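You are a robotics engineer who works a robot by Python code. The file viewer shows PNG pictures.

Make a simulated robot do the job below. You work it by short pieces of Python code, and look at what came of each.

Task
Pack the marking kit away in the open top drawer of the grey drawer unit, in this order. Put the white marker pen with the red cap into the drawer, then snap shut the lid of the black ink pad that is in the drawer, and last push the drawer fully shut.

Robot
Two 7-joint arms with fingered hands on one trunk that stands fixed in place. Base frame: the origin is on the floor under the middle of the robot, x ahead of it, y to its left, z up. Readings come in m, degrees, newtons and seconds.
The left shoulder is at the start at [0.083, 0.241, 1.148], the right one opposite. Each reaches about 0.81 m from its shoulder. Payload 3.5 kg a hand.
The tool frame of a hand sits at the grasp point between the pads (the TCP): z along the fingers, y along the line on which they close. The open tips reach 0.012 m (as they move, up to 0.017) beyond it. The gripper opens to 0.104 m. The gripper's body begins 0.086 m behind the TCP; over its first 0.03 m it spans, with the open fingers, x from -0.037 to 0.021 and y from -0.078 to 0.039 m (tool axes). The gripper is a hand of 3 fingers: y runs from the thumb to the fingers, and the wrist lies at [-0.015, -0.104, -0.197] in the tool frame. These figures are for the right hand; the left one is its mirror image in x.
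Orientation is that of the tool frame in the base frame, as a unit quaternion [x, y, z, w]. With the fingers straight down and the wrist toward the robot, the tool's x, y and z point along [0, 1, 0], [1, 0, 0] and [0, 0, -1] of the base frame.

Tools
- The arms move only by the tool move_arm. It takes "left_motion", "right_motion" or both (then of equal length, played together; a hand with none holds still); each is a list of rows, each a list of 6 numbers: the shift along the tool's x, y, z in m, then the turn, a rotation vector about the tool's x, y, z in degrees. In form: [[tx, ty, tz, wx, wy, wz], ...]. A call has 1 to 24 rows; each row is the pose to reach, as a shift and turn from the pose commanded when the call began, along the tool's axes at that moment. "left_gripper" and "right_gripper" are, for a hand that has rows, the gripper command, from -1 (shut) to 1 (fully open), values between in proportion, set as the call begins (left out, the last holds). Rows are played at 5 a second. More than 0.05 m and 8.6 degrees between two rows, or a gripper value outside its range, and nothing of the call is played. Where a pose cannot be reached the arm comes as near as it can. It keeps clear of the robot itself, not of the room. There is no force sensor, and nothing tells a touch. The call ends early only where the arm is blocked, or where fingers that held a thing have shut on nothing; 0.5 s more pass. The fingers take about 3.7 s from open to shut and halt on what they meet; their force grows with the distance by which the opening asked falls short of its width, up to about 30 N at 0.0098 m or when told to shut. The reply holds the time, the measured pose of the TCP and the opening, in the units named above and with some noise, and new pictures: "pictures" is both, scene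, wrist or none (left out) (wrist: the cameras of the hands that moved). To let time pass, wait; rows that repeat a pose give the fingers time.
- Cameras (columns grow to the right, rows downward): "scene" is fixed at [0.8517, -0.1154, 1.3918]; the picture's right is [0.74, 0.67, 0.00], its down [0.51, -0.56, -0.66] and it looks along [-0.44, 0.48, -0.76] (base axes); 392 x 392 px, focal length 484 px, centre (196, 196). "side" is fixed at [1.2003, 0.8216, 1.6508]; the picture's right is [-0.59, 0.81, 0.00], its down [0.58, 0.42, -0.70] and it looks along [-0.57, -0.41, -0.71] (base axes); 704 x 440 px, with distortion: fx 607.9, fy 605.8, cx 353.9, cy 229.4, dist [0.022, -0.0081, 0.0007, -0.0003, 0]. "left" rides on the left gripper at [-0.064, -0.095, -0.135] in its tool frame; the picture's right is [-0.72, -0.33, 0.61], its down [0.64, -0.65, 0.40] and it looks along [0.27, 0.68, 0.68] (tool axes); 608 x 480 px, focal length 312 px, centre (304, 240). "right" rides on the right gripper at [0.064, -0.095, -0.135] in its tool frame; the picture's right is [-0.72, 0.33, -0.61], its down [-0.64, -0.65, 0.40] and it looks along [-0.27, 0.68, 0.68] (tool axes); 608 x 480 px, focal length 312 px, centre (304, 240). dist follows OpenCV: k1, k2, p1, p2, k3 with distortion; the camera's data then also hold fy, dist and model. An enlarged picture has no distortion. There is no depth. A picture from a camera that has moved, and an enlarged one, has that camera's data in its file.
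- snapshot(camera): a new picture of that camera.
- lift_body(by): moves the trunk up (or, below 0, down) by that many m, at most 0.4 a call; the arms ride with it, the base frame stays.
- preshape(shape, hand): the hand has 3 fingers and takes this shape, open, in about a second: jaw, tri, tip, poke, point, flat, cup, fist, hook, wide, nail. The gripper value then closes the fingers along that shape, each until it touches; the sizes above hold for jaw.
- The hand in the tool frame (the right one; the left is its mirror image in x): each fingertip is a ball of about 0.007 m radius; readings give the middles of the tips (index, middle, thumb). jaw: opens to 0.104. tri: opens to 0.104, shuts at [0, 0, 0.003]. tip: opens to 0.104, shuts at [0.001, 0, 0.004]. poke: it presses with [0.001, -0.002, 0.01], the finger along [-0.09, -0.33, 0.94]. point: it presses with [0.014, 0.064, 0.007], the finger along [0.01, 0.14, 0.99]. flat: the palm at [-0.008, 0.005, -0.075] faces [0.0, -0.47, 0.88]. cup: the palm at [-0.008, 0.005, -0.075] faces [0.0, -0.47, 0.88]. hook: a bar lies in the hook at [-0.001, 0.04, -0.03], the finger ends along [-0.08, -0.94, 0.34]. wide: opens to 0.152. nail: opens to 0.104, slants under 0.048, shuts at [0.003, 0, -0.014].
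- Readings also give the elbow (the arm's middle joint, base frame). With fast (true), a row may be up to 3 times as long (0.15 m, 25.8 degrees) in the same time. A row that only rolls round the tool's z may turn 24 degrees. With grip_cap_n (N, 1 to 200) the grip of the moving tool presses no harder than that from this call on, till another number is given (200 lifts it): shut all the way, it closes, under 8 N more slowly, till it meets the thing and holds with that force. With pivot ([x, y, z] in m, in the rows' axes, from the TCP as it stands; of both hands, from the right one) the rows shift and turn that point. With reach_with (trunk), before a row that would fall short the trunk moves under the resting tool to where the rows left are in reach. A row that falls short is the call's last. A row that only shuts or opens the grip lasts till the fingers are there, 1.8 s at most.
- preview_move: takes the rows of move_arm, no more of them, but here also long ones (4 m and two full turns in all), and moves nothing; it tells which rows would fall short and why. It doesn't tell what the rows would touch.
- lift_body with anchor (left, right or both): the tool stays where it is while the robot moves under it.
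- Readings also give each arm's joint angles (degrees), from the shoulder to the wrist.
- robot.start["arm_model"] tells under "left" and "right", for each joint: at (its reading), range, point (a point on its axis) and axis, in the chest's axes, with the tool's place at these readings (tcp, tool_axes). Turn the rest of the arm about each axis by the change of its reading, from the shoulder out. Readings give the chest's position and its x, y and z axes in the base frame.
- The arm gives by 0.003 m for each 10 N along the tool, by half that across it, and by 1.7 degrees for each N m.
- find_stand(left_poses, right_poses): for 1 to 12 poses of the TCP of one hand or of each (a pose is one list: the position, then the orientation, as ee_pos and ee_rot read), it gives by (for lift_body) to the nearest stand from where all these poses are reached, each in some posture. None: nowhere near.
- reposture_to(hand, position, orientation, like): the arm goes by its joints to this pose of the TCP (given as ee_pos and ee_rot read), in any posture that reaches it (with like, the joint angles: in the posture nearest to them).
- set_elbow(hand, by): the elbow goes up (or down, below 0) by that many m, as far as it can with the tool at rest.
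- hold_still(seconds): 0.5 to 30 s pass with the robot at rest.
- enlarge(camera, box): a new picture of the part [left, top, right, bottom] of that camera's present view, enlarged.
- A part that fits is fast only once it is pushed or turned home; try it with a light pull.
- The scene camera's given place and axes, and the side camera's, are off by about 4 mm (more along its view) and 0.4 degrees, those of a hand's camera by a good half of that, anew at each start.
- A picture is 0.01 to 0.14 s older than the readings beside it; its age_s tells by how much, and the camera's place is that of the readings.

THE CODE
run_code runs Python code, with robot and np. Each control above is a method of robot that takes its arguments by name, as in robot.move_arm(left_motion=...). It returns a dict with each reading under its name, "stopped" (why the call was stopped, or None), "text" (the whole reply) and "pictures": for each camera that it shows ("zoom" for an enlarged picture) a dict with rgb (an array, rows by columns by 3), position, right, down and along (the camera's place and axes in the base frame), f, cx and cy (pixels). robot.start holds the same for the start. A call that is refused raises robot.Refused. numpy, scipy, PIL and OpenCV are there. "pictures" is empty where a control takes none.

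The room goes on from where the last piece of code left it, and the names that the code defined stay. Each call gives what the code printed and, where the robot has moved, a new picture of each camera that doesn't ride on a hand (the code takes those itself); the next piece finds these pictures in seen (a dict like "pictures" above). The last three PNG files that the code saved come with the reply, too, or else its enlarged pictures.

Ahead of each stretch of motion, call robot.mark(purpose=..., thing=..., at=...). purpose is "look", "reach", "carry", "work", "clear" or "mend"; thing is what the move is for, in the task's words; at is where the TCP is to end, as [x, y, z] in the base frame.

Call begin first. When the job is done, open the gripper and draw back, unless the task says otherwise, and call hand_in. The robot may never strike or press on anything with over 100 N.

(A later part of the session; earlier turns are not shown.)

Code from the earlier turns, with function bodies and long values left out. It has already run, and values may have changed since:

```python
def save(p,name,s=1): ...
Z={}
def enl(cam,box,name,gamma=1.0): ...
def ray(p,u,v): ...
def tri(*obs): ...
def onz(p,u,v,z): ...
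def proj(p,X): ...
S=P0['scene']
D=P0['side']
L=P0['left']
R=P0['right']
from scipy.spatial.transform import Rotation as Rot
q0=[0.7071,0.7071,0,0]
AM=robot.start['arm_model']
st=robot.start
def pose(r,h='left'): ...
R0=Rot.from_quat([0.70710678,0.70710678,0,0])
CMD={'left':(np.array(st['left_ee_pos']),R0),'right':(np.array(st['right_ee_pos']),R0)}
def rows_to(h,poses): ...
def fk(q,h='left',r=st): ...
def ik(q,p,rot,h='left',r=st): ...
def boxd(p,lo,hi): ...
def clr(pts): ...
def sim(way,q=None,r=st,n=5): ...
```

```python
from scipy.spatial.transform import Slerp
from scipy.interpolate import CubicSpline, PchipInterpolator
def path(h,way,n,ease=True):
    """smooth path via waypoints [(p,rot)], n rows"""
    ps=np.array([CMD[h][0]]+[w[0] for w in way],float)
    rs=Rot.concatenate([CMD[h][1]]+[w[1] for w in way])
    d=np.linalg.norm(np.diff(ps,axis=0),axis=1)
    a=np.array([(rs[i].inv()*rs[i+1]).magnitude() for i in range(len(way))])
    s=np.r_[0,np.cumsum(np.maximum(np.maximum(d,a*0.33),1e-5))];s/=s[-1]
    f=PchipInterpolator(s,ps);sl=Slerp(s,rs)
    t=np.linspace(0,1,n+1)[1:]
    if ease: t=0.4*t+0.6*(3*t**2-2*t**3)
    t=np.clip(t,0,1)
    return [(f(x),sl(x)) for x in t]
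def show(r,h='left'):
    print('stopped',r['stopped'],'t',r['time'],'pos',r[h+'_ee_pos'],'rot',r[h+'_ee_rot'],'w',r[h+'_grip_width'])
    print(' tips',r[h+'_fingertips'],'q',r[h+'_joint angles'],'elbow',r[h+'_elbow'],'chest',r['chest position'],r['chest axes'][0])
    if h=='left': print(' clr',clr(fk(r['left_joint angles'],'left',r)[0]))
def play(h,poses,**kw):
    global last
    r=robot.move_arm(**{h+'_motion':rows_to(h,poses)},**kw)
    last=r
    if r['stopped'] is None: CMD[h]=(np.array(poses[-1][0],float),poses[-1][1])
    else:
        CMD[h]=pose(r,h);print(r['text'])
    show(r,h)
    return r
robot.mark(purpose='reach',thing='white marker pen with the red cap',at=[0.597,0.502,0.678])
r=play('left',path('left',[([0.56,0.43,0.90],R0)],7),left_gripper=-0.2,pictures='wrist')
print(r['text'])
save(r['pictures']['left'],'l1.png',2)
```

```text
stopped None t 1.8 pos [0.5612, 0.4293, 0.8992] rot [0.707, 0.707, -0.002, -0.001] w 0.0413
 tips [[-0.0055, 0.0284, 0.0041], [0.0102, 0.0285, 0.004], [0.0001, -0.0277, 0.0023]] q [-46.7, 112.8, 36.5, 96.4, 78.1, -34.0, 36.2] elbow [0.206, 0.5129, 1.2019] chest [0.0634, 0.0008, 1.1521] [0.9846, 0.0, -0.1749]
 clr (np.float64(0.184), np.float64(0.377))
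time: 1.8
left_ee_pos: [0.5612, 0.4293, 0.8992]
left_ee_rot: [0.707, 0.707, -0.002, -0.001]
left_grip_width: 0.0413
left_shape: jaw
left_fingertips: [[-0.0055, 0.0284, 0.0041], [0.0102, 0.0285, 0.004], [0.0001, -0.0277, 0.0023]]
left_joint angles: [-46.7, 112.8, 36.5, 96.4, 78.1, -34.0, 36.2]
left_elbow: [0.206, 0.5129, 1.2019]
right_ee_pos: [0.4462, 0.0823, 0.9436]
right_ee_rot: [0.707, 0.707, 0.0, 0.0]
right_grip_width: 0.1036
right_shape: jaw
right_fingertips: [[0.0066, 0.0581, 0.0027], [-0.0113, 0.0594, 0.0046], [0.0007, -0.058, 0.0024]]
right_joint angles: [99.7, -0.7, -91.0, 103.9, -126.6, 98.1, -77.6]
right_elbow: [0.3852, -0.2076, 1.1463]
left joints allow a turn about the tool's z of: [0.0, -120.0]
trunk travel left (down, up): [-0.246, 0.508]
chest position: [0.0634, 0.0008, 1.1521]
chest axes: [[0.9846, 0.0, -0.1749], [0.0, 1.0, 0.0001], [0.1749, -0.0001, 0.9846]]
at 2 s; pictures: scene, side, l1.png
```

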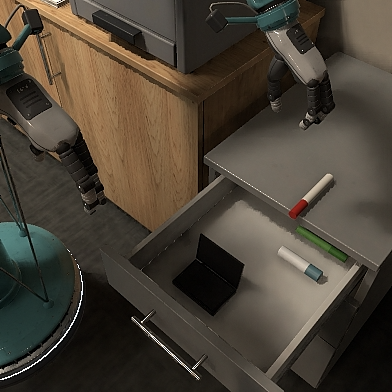

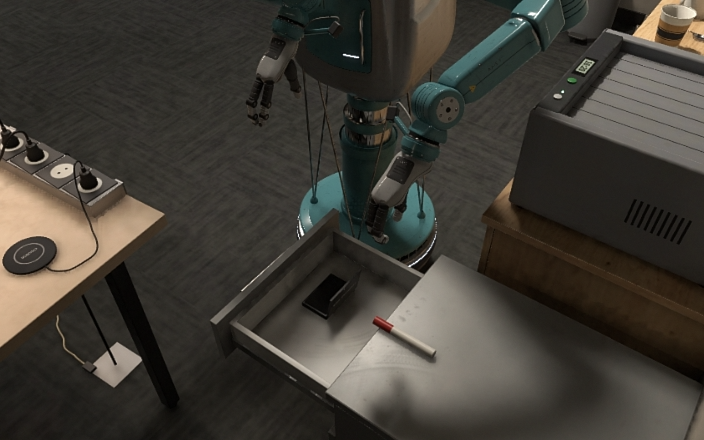

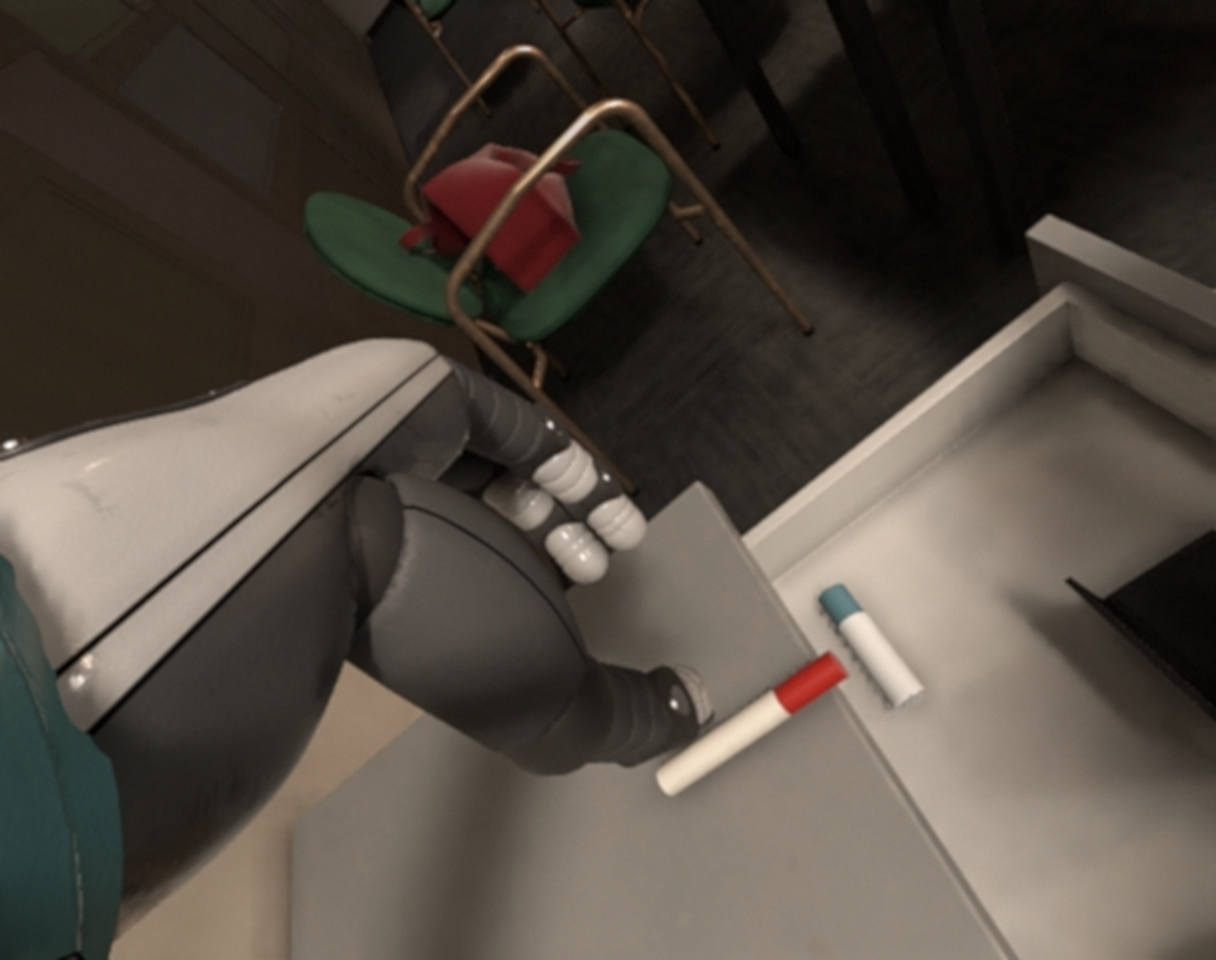

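```python
L1=r['pictures']['left']
for nm,p in dict(pre=[0.597,0.502,0.75],pen=[0.597,0.502,0.678],lid=[0.53,0.33,0.62]).items():
    rr=robot.preview_move(left_motion=rows_to('left',path('left',[(p,R0)],10)))
    print(nm,rr['text'])
from scipy.optimize import least_squares
rng=np.array(AM['left']['range'])
def sols(p,rot,r,N=60,seed=0):
    g=np.random.default_rng(seed);out=[]
    for i in range(N):
        q=ik(g.uniform(rng[:,0],rng[:,1]),p,rot,'left',r)
        q=(q+180)%360-180
        pts,_,t,T=fk(q,'left',r)
        if np.linalg.norm(t-p)<1e-3 and (q>rng[:,0]).all() and (q<rng[:,1]).all(): out.append((pts[3].round(3),q.round(0),clr(pts)))
    out.sort(key=lambda x:x[0][2])
    for o in out:print(*o)
print('now');sols(np.array([0.56,0.43,0.90]),R0,last,150)
print('pre');sols(np.array([0.597,0.502,0.75]),R0,last,150)
```

```text
0.965] [ 37.  43.   1.  97.  42. -86.   4.] (np.float64(0.084), np.float64(0.211))
[0.329 0.229 0.972] [  61.   -7.   51.   97.  -15. -101.  -52.] (np.float64(0.25), np.float64(0.331))
[0.335 0.22  0.982] [ 63.  -8.  54.  97. 162. 100. 124.] (np.float64(0.254), np.float64(0.34))
[0.339 0.215 0.988] [ 65.  -9.  56.  97. 160.  99. 123.] (np.float64(0.255), np.float64(0.344))
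[0.198 0.472 0.99 ] [  38.   51.   -7.   97. -132.   80. -170.] (np.float64(0.059), np.float64(0.231))
[0.198 0.474 0.992] [  38.   51.   -8.   97. -131.   79. -169.] (np.float64(0.057), np.float64(0.233))
[0.197 0.476 0.994] [ 38.  52.  -9.  97.  49. -79.  11.] (np.float64(0.055), np.float64(0.235))
[0.194 0.484 1.006] [ 39.  55. -12.  97.  52. -76.  13.] (np.float64(0.047), np.float64(0.246))
[0.189 0.5   1.031] [ 42.  61. -21.  97.  56. -71.  17.] (np.float64(0.044), np.float64(0.271))
[0.189 0.5   1.032] [  43.   61.  -22.   97. -124.   70. -162.] (np.float64(0.045), np.float64(0.272))
[0.188 0.504 1.039] [  44.   63.  -25.   97. -123.   69. -161.] (np.float64(0.048), np.float64(0.279))
[0.361 0.188 1.039] [ 77. -15.  71.  97. -33. -93. -70.] (np.float64(0.262), np.float64(0.37))
[0.188 0.504 1.041] [ 44.  63. -25.  97.  57. -69.  19.] (np.float64(0.049), np.float64(0.281))
[0.188 0.506 1.044] [ 45.  64. -27.  97.  58. -68.  19.] (np.float64(0.051), np.float64(0.284))
[0.186 0.512 1.06 ] [ 49.  67. -34.  97.  60. -65.  22.] (np.float64(0.063), np.float64(0.3))
[0.186 0.513 1.062] [  50.   67.  -35.   97. -120.   64. -158.] (np.float64(0.064), np.float64(0.302))
[0.186 0.52  1.087] [ 60.  71. -50.  97.  64. -59.  25.] (np.float64(0.088), np.float64(0.327))
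[0.188 0.524 1.123] [  84.   74.  -80.   97. -112.   52. -151.] (np.float64(0.121), np.float64(0.352))
[0.378 0.177 1.124] [ 96. -18.  94.  97. -48. -80. -85.] (np.float64(0.263), np.float64(0.377))
[0.191 0.524 1.141] [  98.   75.  -97.   97. -110.   48. -149.] (np.float64(0.136), np.float64(0.36))
[0.191 0.524 1.145] [ 101.   74. -101.   97. -109.   47. -149.] (np.float64(0.139), np.float64(0.361))
[0.192 0.524 1.15 ] [ 105.   74. -106.   97. -109.   46. -148.] (np.float64(0.143), np.float64(0.363))
[0.38  0.186 1.17 ] [106. -16. 107.  97. 125.  72.  88.] (np.float64(0.263), np.float64(0.377))
[0.198 0.52  1.178] [ -57.  109.   51.   97. -106.   40. -145.] (np.float64(0.165), np.float64(0.372))
[0.201 0.518 1.187] [ 128.   70. -135.   97. -105.   38. -144.] (np.float64(0.171), np.float64(0.374))
[0.2   0.518 1.187] [-53. 110.  45.  97.  75. -38.  36.] (np.float64(0.171), np.float64(0.373))
[0.202 0.517 1.19 ] [ 129.   70. -137.   97.   76.  -37.   36.] (np.float64(0.174), np.float64(0.374))
[0.202 0.517 1.192] [ 130.   69. -138.   97.   76.  -36.   36.] (np.float64(0.175), np.float64(0.375))
[0.378 0.198 1.203] [113. -13. 115.  97. -60. -65. -96.] (np.float64(0.263), np.float64(0.377))
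[0.207 0.512 1.207] [ 135.   67. -146.   97. -102.   33. -142.] (np.float64(0.186), np.float64(0.376))
[0.21  0.508 1.217] [ -42.  115.   29.   97. -101.   30. -141.] (np.float64(0.193), np.float64(0.377))
[0.211 0.506 1.22 ] [ -41.  116.   27.   97. -101.   30. -141.] (np.float64(0.195), np.float64(0.377))
[0.213 0.505 1.223] [ -40.  117.   26.   97. -100.   29. -141.] (np.float64(0.198), np.float64(0.377))
[0.213 0.504 1.224] [-40. 117.  25.  97.  80. -28.  39.] (np.float64(0.199), np.float64(0.377))
[0.218 0.498 1.236] [ -37.  120.   20.   97.  -98.   25. -140.] (np.float64(0.208), np.float64(0.377))
[0.219 0.498 1.237] [-37. 120.  20.  97.  82. -25.  40.] (np.float64(0.208), np.float64(0.377))
[0.227 0.486 1.254] [-35. 125.  13.  97.  84. -20.  42.] (np.float64(0.22), np.float64(0.377))
[0.242 0.464 1.278] [-33. 132.   5.  97.  89. -12.  44.] (np.float64(0.235), np.float64(0.377))
[0.262 0.435 1.299] [-33. 140.  -4.  97. 106.  -3.  35.] (np.float64(0.249), np.float64(0.377))
[0.265 0.429 1.302] [ -33.  142.   -5.   97.  -51.    1. -167.] (np.float64(0.251), np.float64(0.377))
[0.266 0.428 1.302] [-33. 142.  -5.  97. 140.  -1.   2.] (np.float64(0.251), np.float64(0.377))
[0.268 0.424 1.304] [ -33.  143.   -6.   97. -161.   -1.  -56.] (np.float64(0.252), np.float64(0.377))
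[0.269 0.423 1.304] [-33. 143.  -6.  97.  33.   1. 110.] (np.float64(0.252), np.float64(0.377))
[0.267 0.425 1.304] [-33. 143.  -6.  97.   1.   1. 142.] (np.float64(0.252), np.float64(0.377))
[0.269 0.422 1.305] [ -33.  144.   -7.   97. -131.   -1.  -86.] (np.float64(0.253), np.float64(0.377))
[0.269 0.422 1.305] [ -33.  144.   -7.   97. -136.   -1.  -81.] (np.float64(0.252), np.float64(0.377))
pre
[0.268 0.351 0.935] [  46.   18.   32.   59. -163.   69.  140.] (np.float64(0.169), np.float64(0.207))
[0.25  0.377 0.936] [  42.   25.   20.   59. -153.   66.  148.] (np.float64(0.145), np.float64(0.198))
[0.273 0.344 0.936] [ 47.  17.  36.  59.  14. -70. -42.] (np.float64(0.176), np.float64(0.21))
[0.278 0.338 0.938] [ 48.  15.  39.  59.  12. -70. -44.] (np.float64(0.181), np.float64(0.214))
[0.24  0.397 0.941] [  41.   30.   11.   59. -145.   63.  154.] (np.float64(0.127), np.float64(0.196))
[0.29  0.324 0.943] [ 51.  12.  46.  59.   5. -71. -49.] (np.float64(0.193), np.float64(0.222))
[0.298 0.316 0.949] [ 54.  10.  51.  59.   1. -71. -52.] (np.float64(0.201), np.float64(0.228))
[0.225 0.437 0.966] [ 41.  41. -11.  59.  50. -55. -16.] (np.float64(0.089), np.float64(0.204))
[0.322 0.297 0.97 ] [ 61.   6.  66.  59. -11. -70. -62.] (np.float64(0.218), np.float64(0.245))
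[0.326 0.294 0.975] [ 63.   5.  69.  59. -14. -70. -64.] (np.float64(0.221), np.float64(0.248))
[0.222 0.456 0.986] [ 44.  48. -25.  59.  59. -49. -11.] (np.float64(0.072), np.float64(0.215))
[0.335 0.289 0.987] [ 66.   4.  76.  59. 161.  69. 112.] (np.float64(0.227), np.float64(0.254))
[0.222 0.46  0.992] [ 45.  49. -29.  59.  61. -47.  -9.] (np.float64(0.068), np.float64(0.218))
[0.222 0.461 0.994] [ 45.  50. -30.  59.  62. -47.  -9.] (np.float64(0.067), np.float64(0.219))
[0.222 0.463 0.996] [  46.   50.  -31.   59. -117.   46.  171.] (np.float64(0.066), np.float64(0.22))
[0.342 0.287 0.998] [ 69.   3.  81.  59. -23. -67. -71.] (np.float64(0.23), np.float64(0.258))
[0.222 0.465 0.999] [ 46.  51. -33.  59.  64. -46.  -8.] (np.float64(0.065), np.float64(0.221))
[0.345 0.286 1.003] [ 70.   3.  84.  59. 155.  67. 107.] (np.float64(0.231), np.float64(0.26))
[0.356 0.285 1.025] [ 76.   3.  94.  59. -33. -64. -79.] (np.float64(0.236), np.float64(0.266))
[0.227 0.479 1.028] [ 55.  56. -54.  59.  74. -38.  -4.] (np.float64(0.058), np.float64(0.237))
[0.358 0.286 1.03 ] [ 77.   3.  96.  59. -35. -63. -80.] (np.float64(0.237), np.float64(0.267))
[0.367 0.291 1.055] [ 83.   4. 107.  59. 137.  59.  94.] (np.float64(0.239), np.float64(0.27))
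[0.24  0.486 1.064] [ 71.  59. -84.  59.  88. -29.  -1.] (np.float64(0.076), np.float64(0.252))
[0.373 0.311 1.094] [ 93.   9. 125.  59. -56. -51. -95.] (np.float64(0.237), np.float64(0.271))
[0.373 0.311 1.094] [ 93.   9. 125.  59. 124.  51.  85.] (np.float64(0.237), np.float64(0.271))
[0.373 0.313 1.097] [ 93.   9. 127.  59. 122.  50.  85.] (np.float64(0.237), np.float64(0.271))
[0.372 0.321 1.106] [ 96.  11. 132.  59. -61. -47. -97.] (np.float64(0.236), np.float64(0.271))
[0.267 0.479 1.108] [  93.   56. -126.   59.  117.  -16.   -9.] (np.float64(0.122), np.float64(0.267))
[0.268 0.478 1.11 ] [  93.   56. -127.   59.  119.  -15.   -9.] (np.float64(0.123), np.float64(0.267))
[0.268 0.478 1.11 ] [  94.   56. -128.   59.  -61.   15.  170.] (np.float64(0.124), np.float64(0.267))
[0.268 0.478 1.11 ] [  94.   56. -127.   59.  -61.   15.  171.] (np.float64(0.123), np.float64(0.267))
[0.275 0.473 1.119] [  97.   54. -136.   59.  -49.   13.  163.] (np.float64(0.133), np.float64(0.269))
[0.277 0.472 1.121] [  98.   53. -138.   59.  135.  -12.  -19.] (np.float64(0.136), np.float64(0.269))
[0.285 0.467 1.128] [ 101.   51. -145.   59.  -28.   10.  149.] (np.float64(0.146), np.float64(0.27))
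[0.367 0.346 1.13 ] [ 101.   17.  145.   59.  -72.  -39. -102.] (np.float64(0.229), np.float64(0.271))
at 2 s; pictures: scene, side
```

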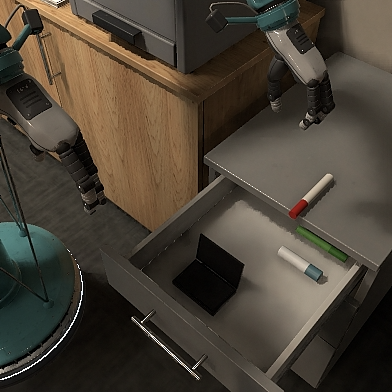

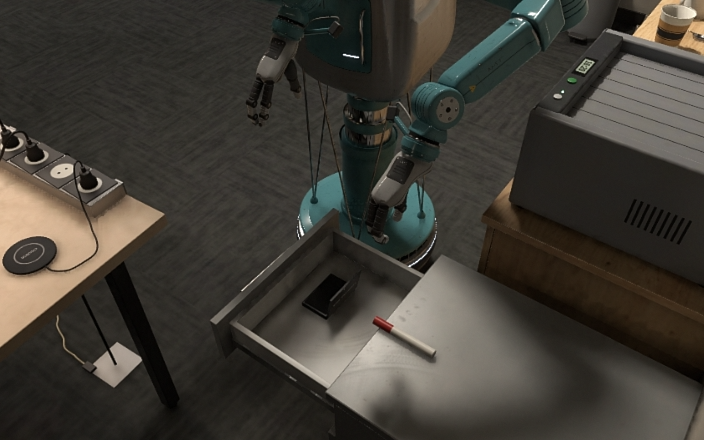

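```python
for nm,p in dict(pre=[0.597,0.502,0.75],pen=[0.597,0.502,0.678],lid=[0.53,0.33,0.62]).items():
    rr=robot.preview_move(left_motion=rows_to('left',path('left',[(p,R0)],10)))
    print(nm,rr['text'])
way=[[0.597,0.502,0.75],[0.597,0.502,0.678],[0.6,0.49,0.72],[0.655,0.32,0.70],[0.655,0.32,0.63],[0.53,0.35,0.68],[0.53,0.33,0.62],[0.53,0.24,0.565]]
print(robot.preview_move(left_motion=rows_to('left',[(w,R0) for w in way]))['text'])
```

```text
pre left hand would fall short: row 8, 9, 10 (row 8: joint 1 at its end (1 is at the shoulder); short by 0.015 m and 0.0 degrees; another posture of the arm reaches the last pose; with reach_with the robot looks for a place from which the rows are in reach)
left fingertips at the last pose, as now bent (base frame): [[0.626, 0.496, 0.745], [0.626, 0.513, 0.745], [0.57, 0.502, 0.746]]
pen left hand would fall short: row 6, 7, 8, 9, 10 (row 6: joint 1 at its end (1 is at the shoulder); short by 0.01 m and 0.0 degrees; another posture of the arm reaches the last pose; with reach_with the robot looks for a place from which the rows are in reach)
left fingertips at the last pose, as now bent (base frame): [[0.626, 0.496, 0.673], [0.626, 0.513, 0.673], [0.57, 0.502, 0.674]]
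lid left hand would fall short: row 7, 8, 9, 10 (row 7: joint 1, 2 at its end (1 is at the shoulder); short by 0.035 m and 0.0 degrees; another posture of the arm reaches the last pose; with reach_with the robot looks for a place from which the rows are in reach)
left fingertips at the last pose, as now bent (base frame): [[0.559, 0.324, 0.615], [0.559, 0.341, 0.615], [0.503, 0.33, 0.616]]
left hand would fall short: row 1, 2, 3, 4, 5, 6, 7, 8 (row 1: joint 1 at its end (1 is at the shoulder); short by 0.038 m and 0.0 degrees; another posture of the arm reaches the last pose; with reach_with the robot looks for a place from which the rows are in reach)
left fingertips at the last pose, as now bent (base frame): [[0.559, 0.234, 0.56], [0.559, 0.251, 0.56], [0.503, 0.24, 0.561]]
at 2 s; pictures: scene, side
```

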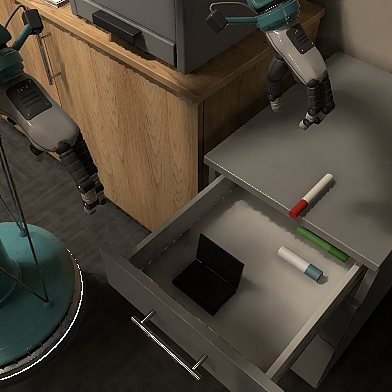

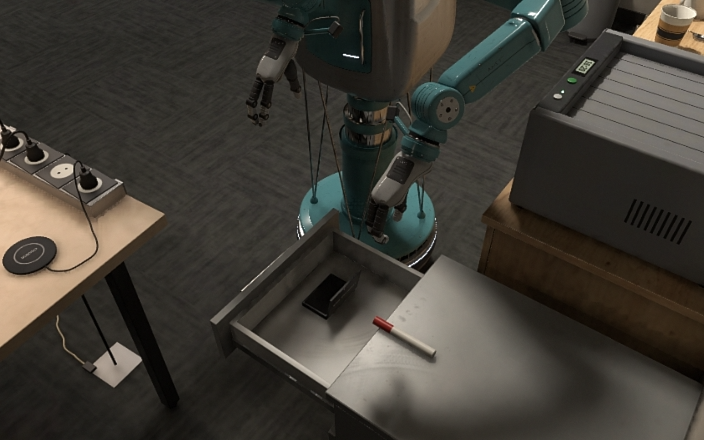

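```python
qa=np.array(last['left_joint angles'])
def jl(qa,qb,verbose=False):
    pa=fk(qa)[2];pb=fk(qb)[2];mc=9;dev=0;lo=9
    for t in np.linspace(0,1,21):
        pts,_,tc,T=fk(qa+(qb-qa)*t)
        u=(pb-pa)/np.linalg.norm(pb-pa);s=np.clip((tc-pa)@u,0,np.linalg.norm(pb-pa))
        dev=max(dev,np.linalg.norm(tc-pa-s*u));lo=min(lo,tc[2]);mc=min(mc,clr(pts)[0])
        if verbose and round(t*20)%2==0: print(round(t,2),'el',pts[3].round(3),'wr',pts[5].round(3),'tcp',tc.round(3),clr(pts))
    return round(mc,3),round(dev,3),round(lo,3)
for p in ([0.597,0.502,0.75],[0.597,0.502,0.78],[0.59,0.48,0.80],[0.58,0.46,0.84]):
    for seed in ([71,59,-84,59,88,-29,-1],[83,58,-105,59,100,-22,-3],[93,56,-126,59,117,-16,-9]):
        qb=ik(seed,np.array(p),R0)
        print(p,qb.round(0),fk(qb)[0][3].round(3),jl(qa,qb))
qb=ik([93,56,-126,59,117,-16,-9],np.array([0.597,0.502,0.76]),R0);jl(qa,qb,True)
sim([[0.597,0.502,0.676],[0.6,0.49,0.72],[0.655,0.32,0.70]],q=qb,r=last,n=3)
```

```text
[0.597, 0.502, 0.75] [ 71.  59. -84.  59.  88. -29.  -1.] [0.24  0.486 1.064] (np.float64(0.025), np.float64(0.203), np.float64(0.733))
[0.597, 0.502, 0.75] [  83.   59. -106.   59.  100.  -22.   -2.] [0.252 0.485 1.087] (np.float64(0.02), np.float64(0.196), np.float64(0.717))
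[0.597, 0.502, 0.75] [  93.   56. -126.   59.  117.  -16.   -8.] [0.267 0.479 1.108] (np.float64(0.011), np.float64(0.188), np.float64(0.696))
[0.597, 0.502, 0.78] [ 74.  62. -85.  64.  85. -32.   3.] [0.233 0.496 1.079] (np.float64(0.039), np.float64(0.191), np.float64(0.762))
[0.597, 0.502, 0.78] [  88.   62. -108.   64.   96.  -25.    3.] [0.244 0.494 1.104] (np.float64(0.036), np.float64(0.185), np.float64(0.745))
[0.597, 0.502, 0.78] [ 101.   58. -131.   64.  113.  -17.   -3.] [0.261 0.486 1.131] (np.float64(0.023), np.float64(0.177), np.float64(0.719))
[0.59, 0.48, 0.8] [ 78.  66. -88.  74.  77. -34.  14.] [0.223 0.505 1.093] (np.float64(0.052), np.float64(0.182), np.float64(0.783))
[0.59, 0.48, 0.8] [  96.   64. -115.   74.   86.  -26.   17.] [0.237 0.502 1.125] (np.float64(0.047), np.float64(0.177), np.float64(0.764))
[0.59, 0.48, 0.8] [ 113.   57. -145.   74.  103.  -14.   14.] [0.262 0.486 1.165] (np.float64(0.027), np.float64(0.166), np.float64(0.727))
[0.58, 0.46, 0.84] [ 86.  70. -92.  84.  73. -39.  23.] [0.21  0.515 1.115] (np.float64(0.074), np.float64(0.168), np.float64(0.82))
[0.58, 0.46, 0.84] [ 111.   66. -127.   84.   80.  -29.   27.] [0.225 0.509 1.158] (np.float64(0.063), np.float64(0.163), np.float64(0.794))
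[0.58, 0.46, 0.84] [ 129.   55. -160.   84.   95.  -13.   29.] [0.257 0.481 1.212] (np.float64(0.034), np.float64(0.149), np.float64(0.748))
0.0 el [0.207 0.513 1.202] wr [0.457 0.446 1.097] tcp [0.561 0.43  0.899] (np.float64(0.183), np.float64(0.376))
0.1 el [0.17  0.527 1.203] wr [0.428 0.512 1.096] tcp [0.534 0.514 0.899] (np.float64(0.166), np.float64(0.361))
0.2 el [0.138 0.536 1.19 ] wr [0.393 0.564 1.079] tcp [0.499 0.572 0.882] (np.float64(0.139), np.float64(0.334))
0.3 el [0.116 0.542 1.166] wr [0.363 0.597 1.047] tcp [0.467 0.602 0.849] (np.float64(0.102), np.float64(0.295))
0.4 el [0.108 0.543 1.137] wr [0.346 0.61  1.005] tcp [0.449 0.604 0.806] (np.float64(0.062), np.float64(0.25))
0.5 el [0.114 0.54  1.107] wr [0.344 0.605 0.962] tcp [0.446 0.585 0.764] (np.float64(0.031), np.float64(0.207))
0.6 el [0.134 0.533 1.083] wr [0.359 0.587 0.926] tcp [0.459 0.553 0.729] (np.float64(0.015), np.float64(0.178))
0.7 el [0.163 0.523 1.07 ] wr [0.385 0.563 0.905] tcp [0.483 0.519 0.708] (np.float64(0.02), np.float64(0.17))
0.8 el [0.199 0.51  1.071] wr [0.42  0.54  0.901] tcp [0.515 0.494 0.704] (np.float64(0.042), np.float64(0.188))
0.9 el [0.234 0.496 1.086] wr [0.457 0.523 0.918] tcp [0.554 0.487 0.72 ] (np.float64(0.079), np.float64(0.223))
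1.0 el [0.265 0.481 1.116] wr [0.493 0.517 0.957] tcp [0.597 0.502 0.76 ] (np.float64(0.126), np.float64(0.274))
[0.597 0.502 0.732] elbow [0.27  0.474 1.093] (np.float64(0.114), np.float64(0.253)) [  88.   55. -122.   56.  120.  -15.  -13.]
[0.597 0.502 0.704] elbow [0.273 0.463 1.066] (np.float64(0.105), np.float64(0.231)) [  80.   52. -114.   49.  125.  -16.  -21.]
[0.597 0.502 0.676] elbow [0.276 0.446 1.036] (np.float64(0.104), np.float64(0.209)) [  72.   48. -105.   40.  130.  -18.  -31.]
[0.598 0.498 0.691] elbow [0.275 0.455 1.054] (np.float64(0.105), np.float64(0.221)) [  77.   50. -111.   46.  126.  -16.  -24.]
[0.599 0.494 0.705] elbow [0.276 0.462 1.071] (np.float64(0.11), np.float64(0.234)) [  82.   52. -118.   51.  123.  -14.  -17.]
[0.6  0.49 0.72] elbow [0.277 0.466 1.088] (np.float64(0.118), np.float64(0.247)) [  87.   53. -124.   55.  120.  -13.  -11.]
[0.618 0.433 0.713] elbow [0.317 0.43  1.108] (np.float64(0.172), np.float64(0.266)) [  96.   42. -145.   59.  117.   -4.   11.]
[0.637 0.377 0.707] elbow [0.355 0.371 1.12 ] (np.float64(0.235), np.float64(0.295)) [ 100.   27. -164.   59.  125.    3.   24.]
[0.655 0.32  0.7  ] elbow [0.374 0.317 1.114] (np.float64(0.274), np.float64(0.33)) [  99.   15. -172.   56.  134.    4.   29.]
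at 2 s; pictures: none, as the robot has not moved
```

```python
def simc(q,way,r):
    p=fk(q,'left',r)[2];mc=9;qs=[]
    for w in way:
        for t in np.linspace(0,1,13)[1:]:
            q=ik(q,p+(np.array(w)-p)*t,R0,'left',r);mc=min(mc,clr(fk(q,'left',r)[0])[0]);qs.append(q)
        p=np.array(w)
    qs=np.array(qs)
    return mc,q.round(0),bool(((qs>rng[:,0])&(qs<rng[:,1])).all())
for p in ([0.56,0.43,0.90],[0.597,0.46,0.90],[0.597,0.50,0.90],[0.597,0.43,0.88],[0.597,0.46,0.93]):
    for seed in ([60,71,-50,97,64,-59,25],[72,73,-65,97,66,-55,27],[84,74,-80,97,68,-52,29],[98,75,-97,97,70,-48,31],[110,74,-112,97,72,-44,33],[120,72,-125,97,73,-41,35]):
        qb=ik(seed,np.array(p),R0)
        print(p,qb.round(0),fk(qb)[0][3].round(3),[float(x) for x in jl(qa,qb)],simc(qb,[[0.597,0.502,0.74],[0.597,0.502,0.676]],last))
```

```text
[0.56, 0.43, 0.9] [ 60.  71. -50.  97.  64. -59.  25.] [0.186 0.52  1.087] [0.087, 0.146, 0.885] (np.float64(0.051), array([ 53.,  45., -51.,  40.,  82., -31., -22.]), True)
[0.56, 0.43, 0.9] [ 72.  73. -65.  97.  66. -55.  27.] [0.187 0.523 1.107] [0.099, 0.149, 0.882] (np.float64(0.062), array([ 57.,  47., -64.,  40.,  91., -28., -21.]), True)
[0.56, 0.43, 0.9] [ 84.  74. -80.  97.  68. -52.  29.] [0.188 0.524 1.123] [0.103, 0.152, 0.877] (np.float64(0.075), array([ 61.,  48., -76.,  40., 101., -24., -22.]), True)
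[0.56, 0.43, 0.9] [ 98.  75. -97.  97.  70. -48.  31.] [0.191 0.524 1.141] [0.103, 0.154, 0.87] (np.float64(0.086), array([ 65.,  48., -88.,  40., 111., -21., -24.]), True)
[0.56, 0.43, 0.9] [ 110.   74. -112.   97.   72.  -44.   33.] [0.194 0.523 1.157] [0.099, 0.156, 0.862] (np.float64(0.094), array([ 68.,  48., -95.,  40., 119., -20., -27.]), True)
[0.56, 0.43, 0.9] [ 120.   72. -125.   97.   74.  -41.   34.] [0.197 0.521 1.173] [0.094, 0.155, 0.853] (np.float64(0.098), array([ 70.,  48., -99.,  40., 123., -19., -28.]), True)
[0.597, 0.46, 0.9] [ 65.  65. -50.  82.  67. -59.  14.] [0.215 0.505 1.078] [0.075, 0.172, 0.875] (np.float64(0.055), array([ 52.,  45., -50.,  40.,  81., -32., -22.]), True)
[0.597, 0.46, 0.9] [ 75.  67. -64.  82.  71. -55.  16.] [0.215 0.51  1.099] [0.087, 0.171, 0.871] (np.float64(0.063), array([ 56.,  47., -63.,  40.,  91., -28., -21.]), True)
[0.597, 0.46, 0.9] [ 85.  69. -79.  82.  75. -50.  18.] [0.216 0.512 1.119] [0.091, 0.172, 0.864] (np.float64(0.074), array([ 61.,  48., -75.,  40., 100., -25., -22.]), True)
[0.597, 0.46, 0.9] [ 98.  69. -97.  82.  79. -46.  19.] [0.218 0.512 1.14 ] [0.091, 0.171, 0.854] (np.float64(0.086), array([ 65.,  48., -87.,  40., 110., -22., -24.]), True)
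[0.597, 0.46, 0.9] [ 109.   68. -112.   82.   83.  -41.   20.] [0.222 0.511 1.159] [0.087, 0.171, 0.842] (np.float64(0.093), array([ 68.,  48., -94.,  40., 118., -20., -26.]), True)
[0.597, 0.46, 0.9] [ 117.   66. -124.   82.   87.  -37.   21.] [0.226 0.507 1.176] [0.081, 0.17, 0.83] (np.float64(0.098), array([ 70.,  48., -99.,  40., 123., -19., -28.]), True)
[0.597, 0.5, 0.9] [ 66.  65. -49.  75.  72. -58.   5.] [0.213 0.507 1.082] [0.079, 0.158, 0.878] (np.float64(0.055), array([ 52.,  45., -50.,  40.,  81., -32., -22.]), True)
[0.597, 0.5, 0.9] [ 75.  68. -64.  75.  77. -53.   6.] [0.213 0.511 1.102] [0.088, 0.157, 0.872] (np.float64(0.064), array([ 57.,  47., -64.,  40.,  91., -28., -21.]), True)
[0.597, 0.5, 0.9] [ 85.  69. -79.  75.  81. -49.   7.] [0.214 0.513 1.12 ] [0.092, 0.157, 0.865] (np.float64(0.074), array([ 61.,  48., -76.,  40., 101., -25., -22.]), True)
[0.597, 0.5, 0.9] [ 97.  69. -96.  75.  87. -44.   8.] [0.216 0.514 1.139] [0.091, 0.158, 0.853] (np.float64(0.086), array([ 65.,  48., -88.,  40., 111., -21., -24.]), True)
[0.597, 0.5, 0.9] [ 108.   68. -112.   75.   92.  -40.    8.] [0.219 0.512 1.157] [0.086, 0.158, 0.84] (np.float64(0.094), array([ 68.,  48., -95.,  40., 119., -20., -27.]), True)
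[0.597, 0.5, 0.9] [ 116.   67. -124.   75.   97.  -36.    8.] [0.223 0.509 1.172] [0.079, 0.157, 0.827] (np.float64(0.099), array([  70.,   48., -100.,   40.,  125.,  -18.,  -29.]), True)
[0.597, 0.43, 0.88] [ 63.  63. -51.  86.  62. -58.  20.] [0.218 0.5   1.068] [0.067, 0.172, 0.857] (np.float64(0.055), array([ 52.,  45., -50.,  40.,  81., -32., -22.]), True)
[0.597, 0.43, 0.88] [ 73.  66. -66.  86.  66. -54.  23.] [0.22  0.506 1.091] [0.077, 0.17, 0.854] (np.float64(0.063), array([ 56.,  47., -63.,  40.,  91., -28., -21.]), True)
[0.597, 0.43, 0.88] [ 83.  67. -81.  86.  69. -49.  25.] [0.222 0.508 1.111] [0.082, 0.17, 0.848] (np.float64(0.074), array([ 61.,  48., -75.,  40., 100., -25., -22.]), True)
[0.597, 0.43, 0.88] [ 96.  67. -98.  86.  72. -44.  28.] [0.226 0.508 1.134] [0.082, 0.17, 0.838] (np.float64(0.086), array([ 65.,  48., -87.,  40., 110., -22., -24.]), True)
[0.597, 0.43, 0.88] [ 107.   66. -113.   86.   76.  -40.   30.] [0.23  0.506 1.154] [0.078, 0.168, 0.827] (np.float64(0.093), array([ 68.,  48., -94.,  40., 118., -20., -26.]), True)
[0.597, 0.43, 0.88] [ 115.   64. -125.   86.   79.  -35.   31.] [0.236 0.502 1.172] [0.073, 0.166, 0.816] (np.float64(0.097), array([ 69.,  48., -99.,  40., 123., -19., -28.]), True)
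[0.597, 0.46, 0.93] [ 68.  65. -48.  83.  67. -64.  13.] [0.217 0.506 1.087] [0.082, 0.169, 0.896] (np.float64(0.055), array([ 52.,  45., -50.,  40.,  81., -32., -22.]), True)
[0.597, 0.46, 0.93] [ 78.  68. -63.  83.  72. -59.  15.] [0.216 0.511 1.108] [0.096, 0.169, 0.892] (np.float64(0.063), array([ 56.,  47., -63.,  40.,  90., -28., -21.]), True)
[0.597, 0.46, 0.93] [ 88.  69. -78.  83.  76. -55.  17.] [0.215 0.513 1.127] [0.102, 0.17, 0.885] (np.float64(0.074), array([ 61.,  48., -75.,  40., 100., -25., -22.]), True)
[0.597, 0.46, 0.93] [101.  69. -95.  83.  80. -50.  18.] [0.216 0.514 1.148] [0.101, 0.17, 0.874] (np.float64(0.086), array([ 65.,  48., -87.,  40., 110., -22., -24.]), True)
[0.597, 0.46, 0.93] [ 112.   68. -110.   83.   84.  -46.   19.] [0.218 0.512 1.167] [0.097, 0.17, 0.863] (np.float64(0.093), array([ 68.,  48., -95.,  40., 118., -20., -26.]), True)
[0.597, 0.46, 0.93] [ 121.   67. -123.   83.   88.  -42.   19.] [0.221 0.509 1.184] [0.091, 0.168, 0.85] (np.float64(0.098), array([ 70.,  48., -99.,  40., 123., -19., -28.]), True)
at 2 s; pictures: none, as the robot has not moved
```

```python
pt=np.array([0.57,0.44,0.905])
qb=ik([108,73,-109,95,73,-45,30],pt,R0);print(qb,jl(qa,qb))
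robot.mark(purpose='reach',thing='white marker pen with the red cap',at=[0.597,0.502,0.678])
r=robot.reposture_to(hand='left',position=list(map(float,pt)),orientation=[0.70711,0.70711,0,0],like=[float(x) for x in qb])
last=r;CMD['left']=(pt,R0);show(r)
print(simc(np.array(r['left_joint angles']),[[0.597,0.502,0.74],[0.597,0.502,0.676]],r))
way=[[0.597,0.502,0.74],[0.597,0.502,0.676],[0.6,0.49,0.72],[0.655,0.32,0.70],[0.655,0.32,0.64],[0.53,0.35,0.68],[0.53,0.33,0.62],[0.53,0.24,0.565]]
print(robot.preview_move(left_motion=rows_to('left',[(w,R0) for w in way]))['text'])
```

```text
[ 108.08725236   72.70723622 -108.75334186   93.19763665   74.84494042
  -44.74868497   28.3535872 ] (np.float64(0.099), np.float64(0.157), np.float64(0.863))
stopped None t 6.8 pos [0.5696, 0.4399, 0.9048] rot [0.706, 0.708, 0.0, 0.0] w 0.0415
 tips [[-0.0055, 0.0284, 0.0041], [0.0102, 0.0285, 0.004], [0.0001, -0.0277, 0.0023]] q [104.3, 73.1, -103.8, 93.1, 74.3, -46.1, 27.8] elbow [0.1964, 0.5216, 1.1488] chest [0.0632, 0.0005, 1.1505] [0.9844, 0.0, -0.1757]
 clr (np.float64(0.143), np.float64(0.366))
(np.float64(0.089), array([ 67.,  48., -92.,  40., 114., -21., -25.]), True)
every row is in reach
left fingertips at the last pose, as now bent (base frame): [[0.558, 0.234, 0.561], [0.558, 0.251, 0.561], [0.502, 0.24, 0.562]]
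at 7 s; pictures: scene, side
```

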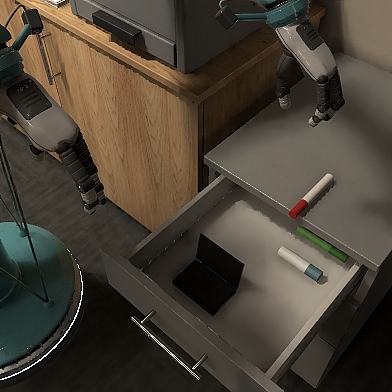

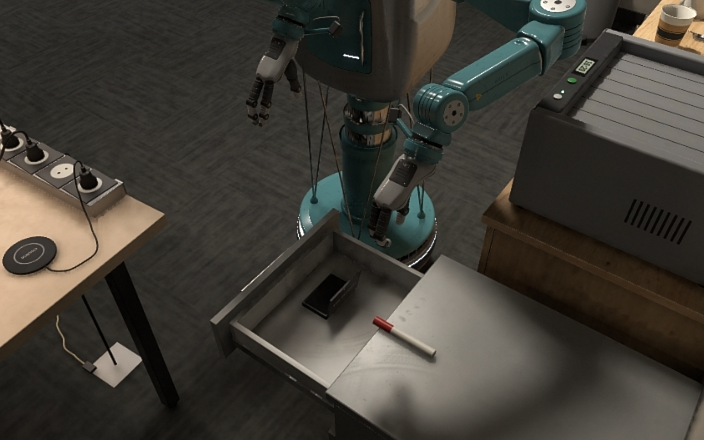

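```python
robot.mark(purpose='reach',thing='white marker pen with the red cap',at=[0.597,0.499,0.676])
r=play('left',path('left',[([0.592,0.478,0.80],R0),([0.597,0.499,0.72],R0)],8),pictures='wrist')
L2=r['pictures']['left']
save(L2,'l2.png',2)
enl('left',[240,220,480,410],'z_l2',0.9)
```

```text
stopped None t 8.8 pos [0.5964, 0.4991, 0.7184] rot [0.706, 0.708, -0.001, 0.0] w 0.0415
 tips [[-0.0055, 0.0284, 0.0041], [0.0102, 0.0285, 0.004], [0.0001, -0.0277, 0.0023]] q [75.4, 55.5, -99.6, 53.3, 102.4, -20.8, -7.2] elbow [0.2594, 0.4736, 1.0621] chest [0.063, 0.0006, 1.1508] [0.9845, 0.0, -0.1754]
 clr (np.float64(0.089), np.float64(0.236))
z_l2 {'position': array([0.5037, 0.4362, 0.8565]), 'right': array([-0.3238, -0.7223, -0.611 ]), 'down': array([-0.6563,  0.6368, -0.4049]), 'along': array([ 0.6815,  0.2699, -0.6802]), 'f': 788.8, 'cx': 162.5, 'cy': 50.5, 'age_s': 0.038, 'rgb': (480, 608, 3)}
at 9 s; pictures: scene, side, l2.png, z_l2.png
```

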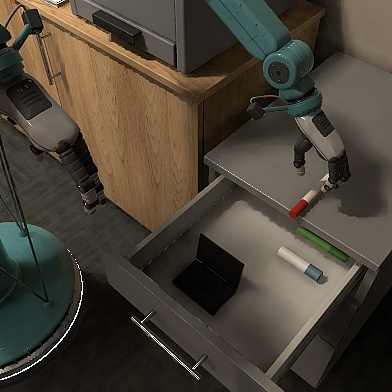

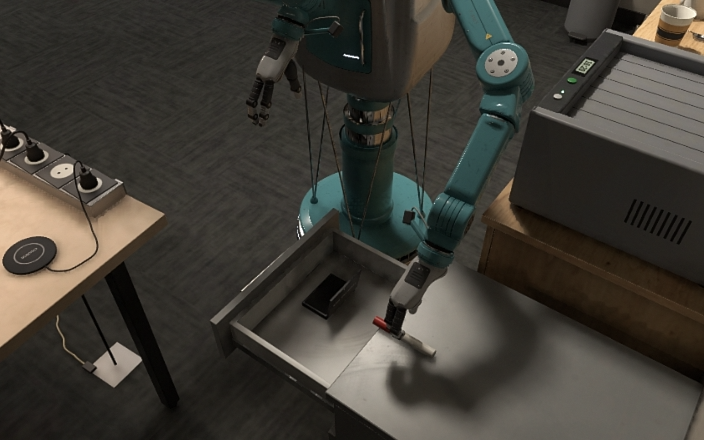

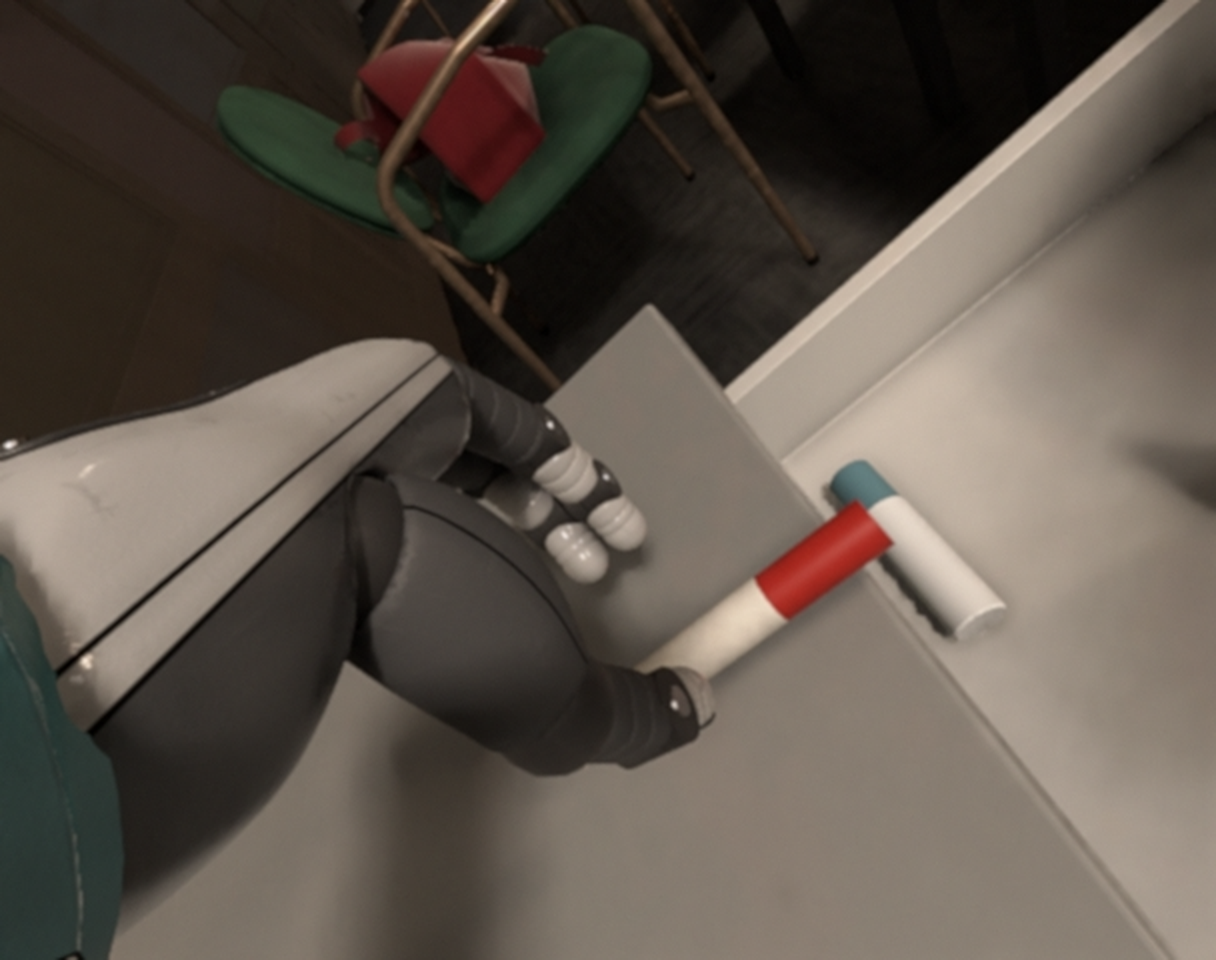

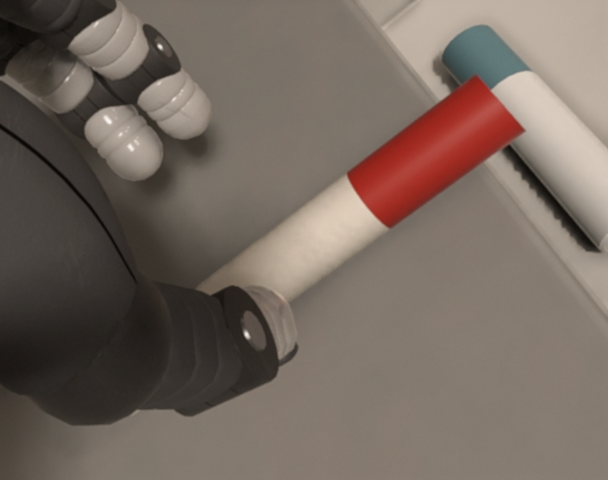

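```python
z2=Z['z_l2']
print('cap',tri((z2,500,103),(Z['z_pen_left'],342,121),(L1,839/2,664/2)))
print('cap all',tri((z2,500,103),(Z['z_pen_left'],342,121),(L1,839/2,664/2),(Z['z_pen_scene'],97,309),(Z['z_pen_side'],131,110)))
print('corner',tri((L2,650/2,304/2),(L1,699/2,482/2),(L,630/2,353/2)))
p,rot=pose(last)
for t in last['left_fingertips']:
    X=p+rot.apply(t);print(X.round(4),proj(z2,X).round(0))
print('dia',np.linalg.norm(onz(z2,477,75,0.671)-onz(z2,524,131,0.671)))
za=enl('scene',[280,140,360,220],'z_a',0.7);zb=enl('side',[360,290,450,365],'z_b',0.7)
for t in last['left_fingertips']:
    X=p+rot.apply(t);print(proj(za,X).round(0),proj(zb,X).round(0))
```

```text
cap (array([0.5996, 0.4353, 0.6679]), [0.002, 0.0006, 0.0017])
cap all (array([0.5974, 0.4349, 0.6717]), [0.0023, 0.001, 0.0015, 0.0013, 0.0015])
corner (array([0.7737, 0.4476, 0.6617]), [0.002, 0.0016, 0.0006])
[0.6248 0.4937 0.7143] [188. 110.]
[0.6249 0.5094 0.7143] [142. 148.]
[0.5687 0.4991 0.7161] [259. 323.]
dia 0.01910418802252533
z_a {'position': array([ 0.8517, -0.1154,  1.3918]), 'right': array([0.739 , 0.6737, 0.    ]), 'down': array([ 0.5087, -0.558 , -0.6556]), 'along': array([-0.4417,  0.4845, -0.7551]), 'f': 2370.1, 'cx': -411.6, 'cy': 274.4, 'age_s': 0.028, 'rgb': (392, 392, 3)}
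z_b {'position': array([1.2003, 0.8216, 1.6508]), 'right': array([-0.5868,  0.8098,  0.    ]), 'down': array([ 0.5756,  0.4171, -0.7033]), 'along': array([-0.5695, -0.4127, -0.7109]), 'f': 3577.6, 'cx': 51.3, 'cy': -357.8, 'age_s': 0.039, 'rgb': (442, 704, 3)}
[223. 245.] [280. 246.]
[245. 223.] [322. 271.]
[109. 163.] [390. 135.]
at 9 s; pictures: z_a.png, z_b.png
```

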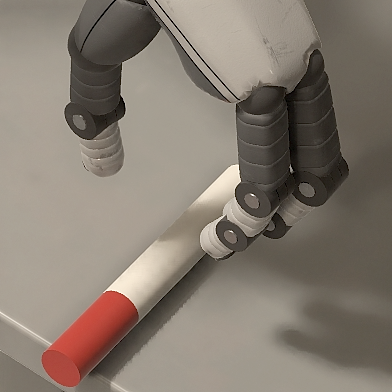

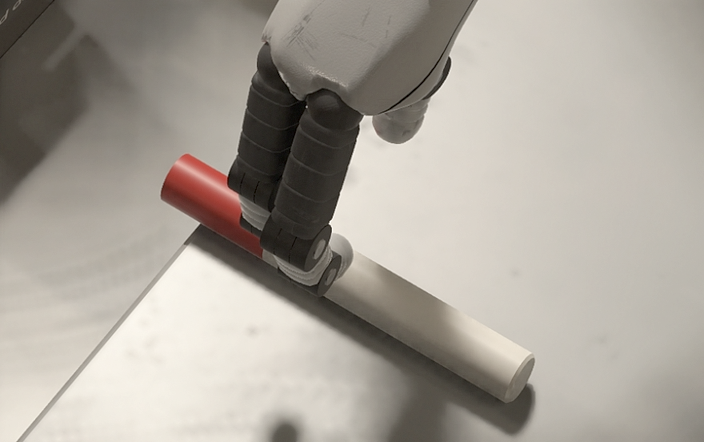

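```python
print('thumb obs',tri((za,104,159),(zb,397,121)), 'true',(p+rot.apply(last['left_fingertips'][2])).round(4))
# angular biases (observed - predicted)/f
BS=np.array([-6,-4.5])/2370.;BD=np.array([8,-15])/3578.
def cs(p_,u,v): return (p_,u-BS[0]*p_['f'],v-BS[1]*p_['f'])
def cd(p_,u,v): return (p_,u-BD[0]*p_['f'],v-BD[1]*p_['f'])
print('cap',tri(cs(Z['z_pen_scene'],97,309),cd(Z['z_pen_side'],131,110)))
print('cap+hand',tri(cs(Z['z_pen_scene'],97,309),cd(Z['z_pen_side'],131,110),(z2,505,101)))
print('butt',tri(cs(Z['z_pen_scene'],309,96),cd(Z['z_pen_side'],565,362)))
a=Z['z_pad_scene'];b=Z['z_pad_side']
print('lid top -x',tri(cs(a,161,53),cd(b,501,119)))
print('lid top +x',tri(cs(a,330,175),cd(b,355,274)))
print('base front -x top',tri(cs(a,48,238),cd(b,357,139)))
print('base front +x top',tri(cs(a,209,368),cd(b,214,282)))
print('base front +x bottom',tri(cs(a,208,378),cd(b,215,296)))
print('base back +x ',tri(cs(a,299,274),cd(b,336,356)))
print('unit top corner +x',tri(cs(S,1133/3,800/3),cd(D,654/2,783/2)))
print('unit top corner -x',tri(cs(S,613/3,467/3),cd(D,884/2,510/2)))
```

```text
thumb obs (array([0.5655, 0.4987, 0.718 ]), [0.0013, 0.0013]) true [0.5687 0.4991 0.7161]
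cap (array([0.6013, 0.4354, 0.6702]), [0.0, 0.0])
cap+hand (array([0.6006, 0.4356, 0.6692]), [0.0006, 0.0005, 0.0006])
butt (array([0.601 , 0.5698, 0.6701]), [0.0001, 0.0001])
lid top -x (array([0.4783, 0.3124, 0.6229]), [0.0003, 0.0003])
lid top +x (array([0.5867, 0.3126, 0.6231]), [0.0002, 0.0002])
base front -x top (array([0.4782, 0.2272, 0.5499]), [0.0004, 0.0004])
base front +x top (array([0.5867, 0.2272, 0.5515]), [0.0004, 0.0004])
base front +x bottom (array([0.5867, 0.227 , 0.5409]), [0.0003, 0.0003])
base back +x  (array([0.5856, 0.2976, 0.5493]), [0.0005, 0.0005])
unit top corner +x (array([0.776 , 0.4503, 0.6582]), [0.0008, 0.0008])
unit top corner -x (array([0.3638, 0.4511, 0.6594]), [0.001, 0.001])
at 9 s; pictures: none, as the robot has not moved
```

```python
g=[0.6008,0.500,0.6755]
robot.mark(purpose='reach',thing='white marker pen with the red cap',at=g)
r=play('left',path('left',[(g,R0)],4))
if r['stopped'] is None:
    r=play('left',[(g,R0)],left_gripper=-1,grip_cap_n=10,pictures='wrist')
    save(r['pictures']['left'],'l3.png',2)
    enl('scene',[270,150,350,230],'z_a',0.7)
```

```text
stopped None t 10.2 pos [0.6006, 0.5, 0.6763] rot [0.706, 0.708, -0.001, 0.001] w 0.0415
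 tips [[-0.0055, 0.0284, 0.0041], [0.0102, 0.0285, 0.004], [0.0001, -0.0277, 0.0023]] q [65.8, 47.4, -88.3, 38.3, 112.6, -21.7, -25.0] elbow [0.2706, 0.4423, 1.0221] chest [0.0628, 0.0005, 1.1508] [0.9845, 0.0, -0.1752]
 clr (np.float64(0.099), np.float64(0.204))
stopped None t 12.1 pos [0.6008, 0.4999, 0.6768] rot [0.706, 0.708, 0.0, 0.0] w 0.0113
 tips [[-0.0056, 0.0094, 0.0042], [0.0108, 0.0101, 0.004], [-0.0005, -0.0175, 0.0032]] q [65.9, 47.4, -88.4, 38.4, 112.4, -21.7, -24.8] elbow [0.2706, 0.4423, 1.0221] chest [0.0628, 0.0004, 1.1508] [0.9845, 0.0, -0.1752]
 clr (np.float64(0.1), np.float64(0.204))
z_a {'position': array([ 0.8517, -0.1154,  1.3918]), 'right': array([0.739 , 0.6737, 0.    ]), 'down': array([ 0.5087, -0.558 , -0.6556]), 'along': array([-0.4417,  0.4845, -0.7551]), 'f': 2370.1, 'cx': -362.6, 'cy': 225.4, 'age_s': 0.025, 'rgb': (392, 392, 3)}
at 12 s; pictures: scene, side, l3.png, z_a.png
```

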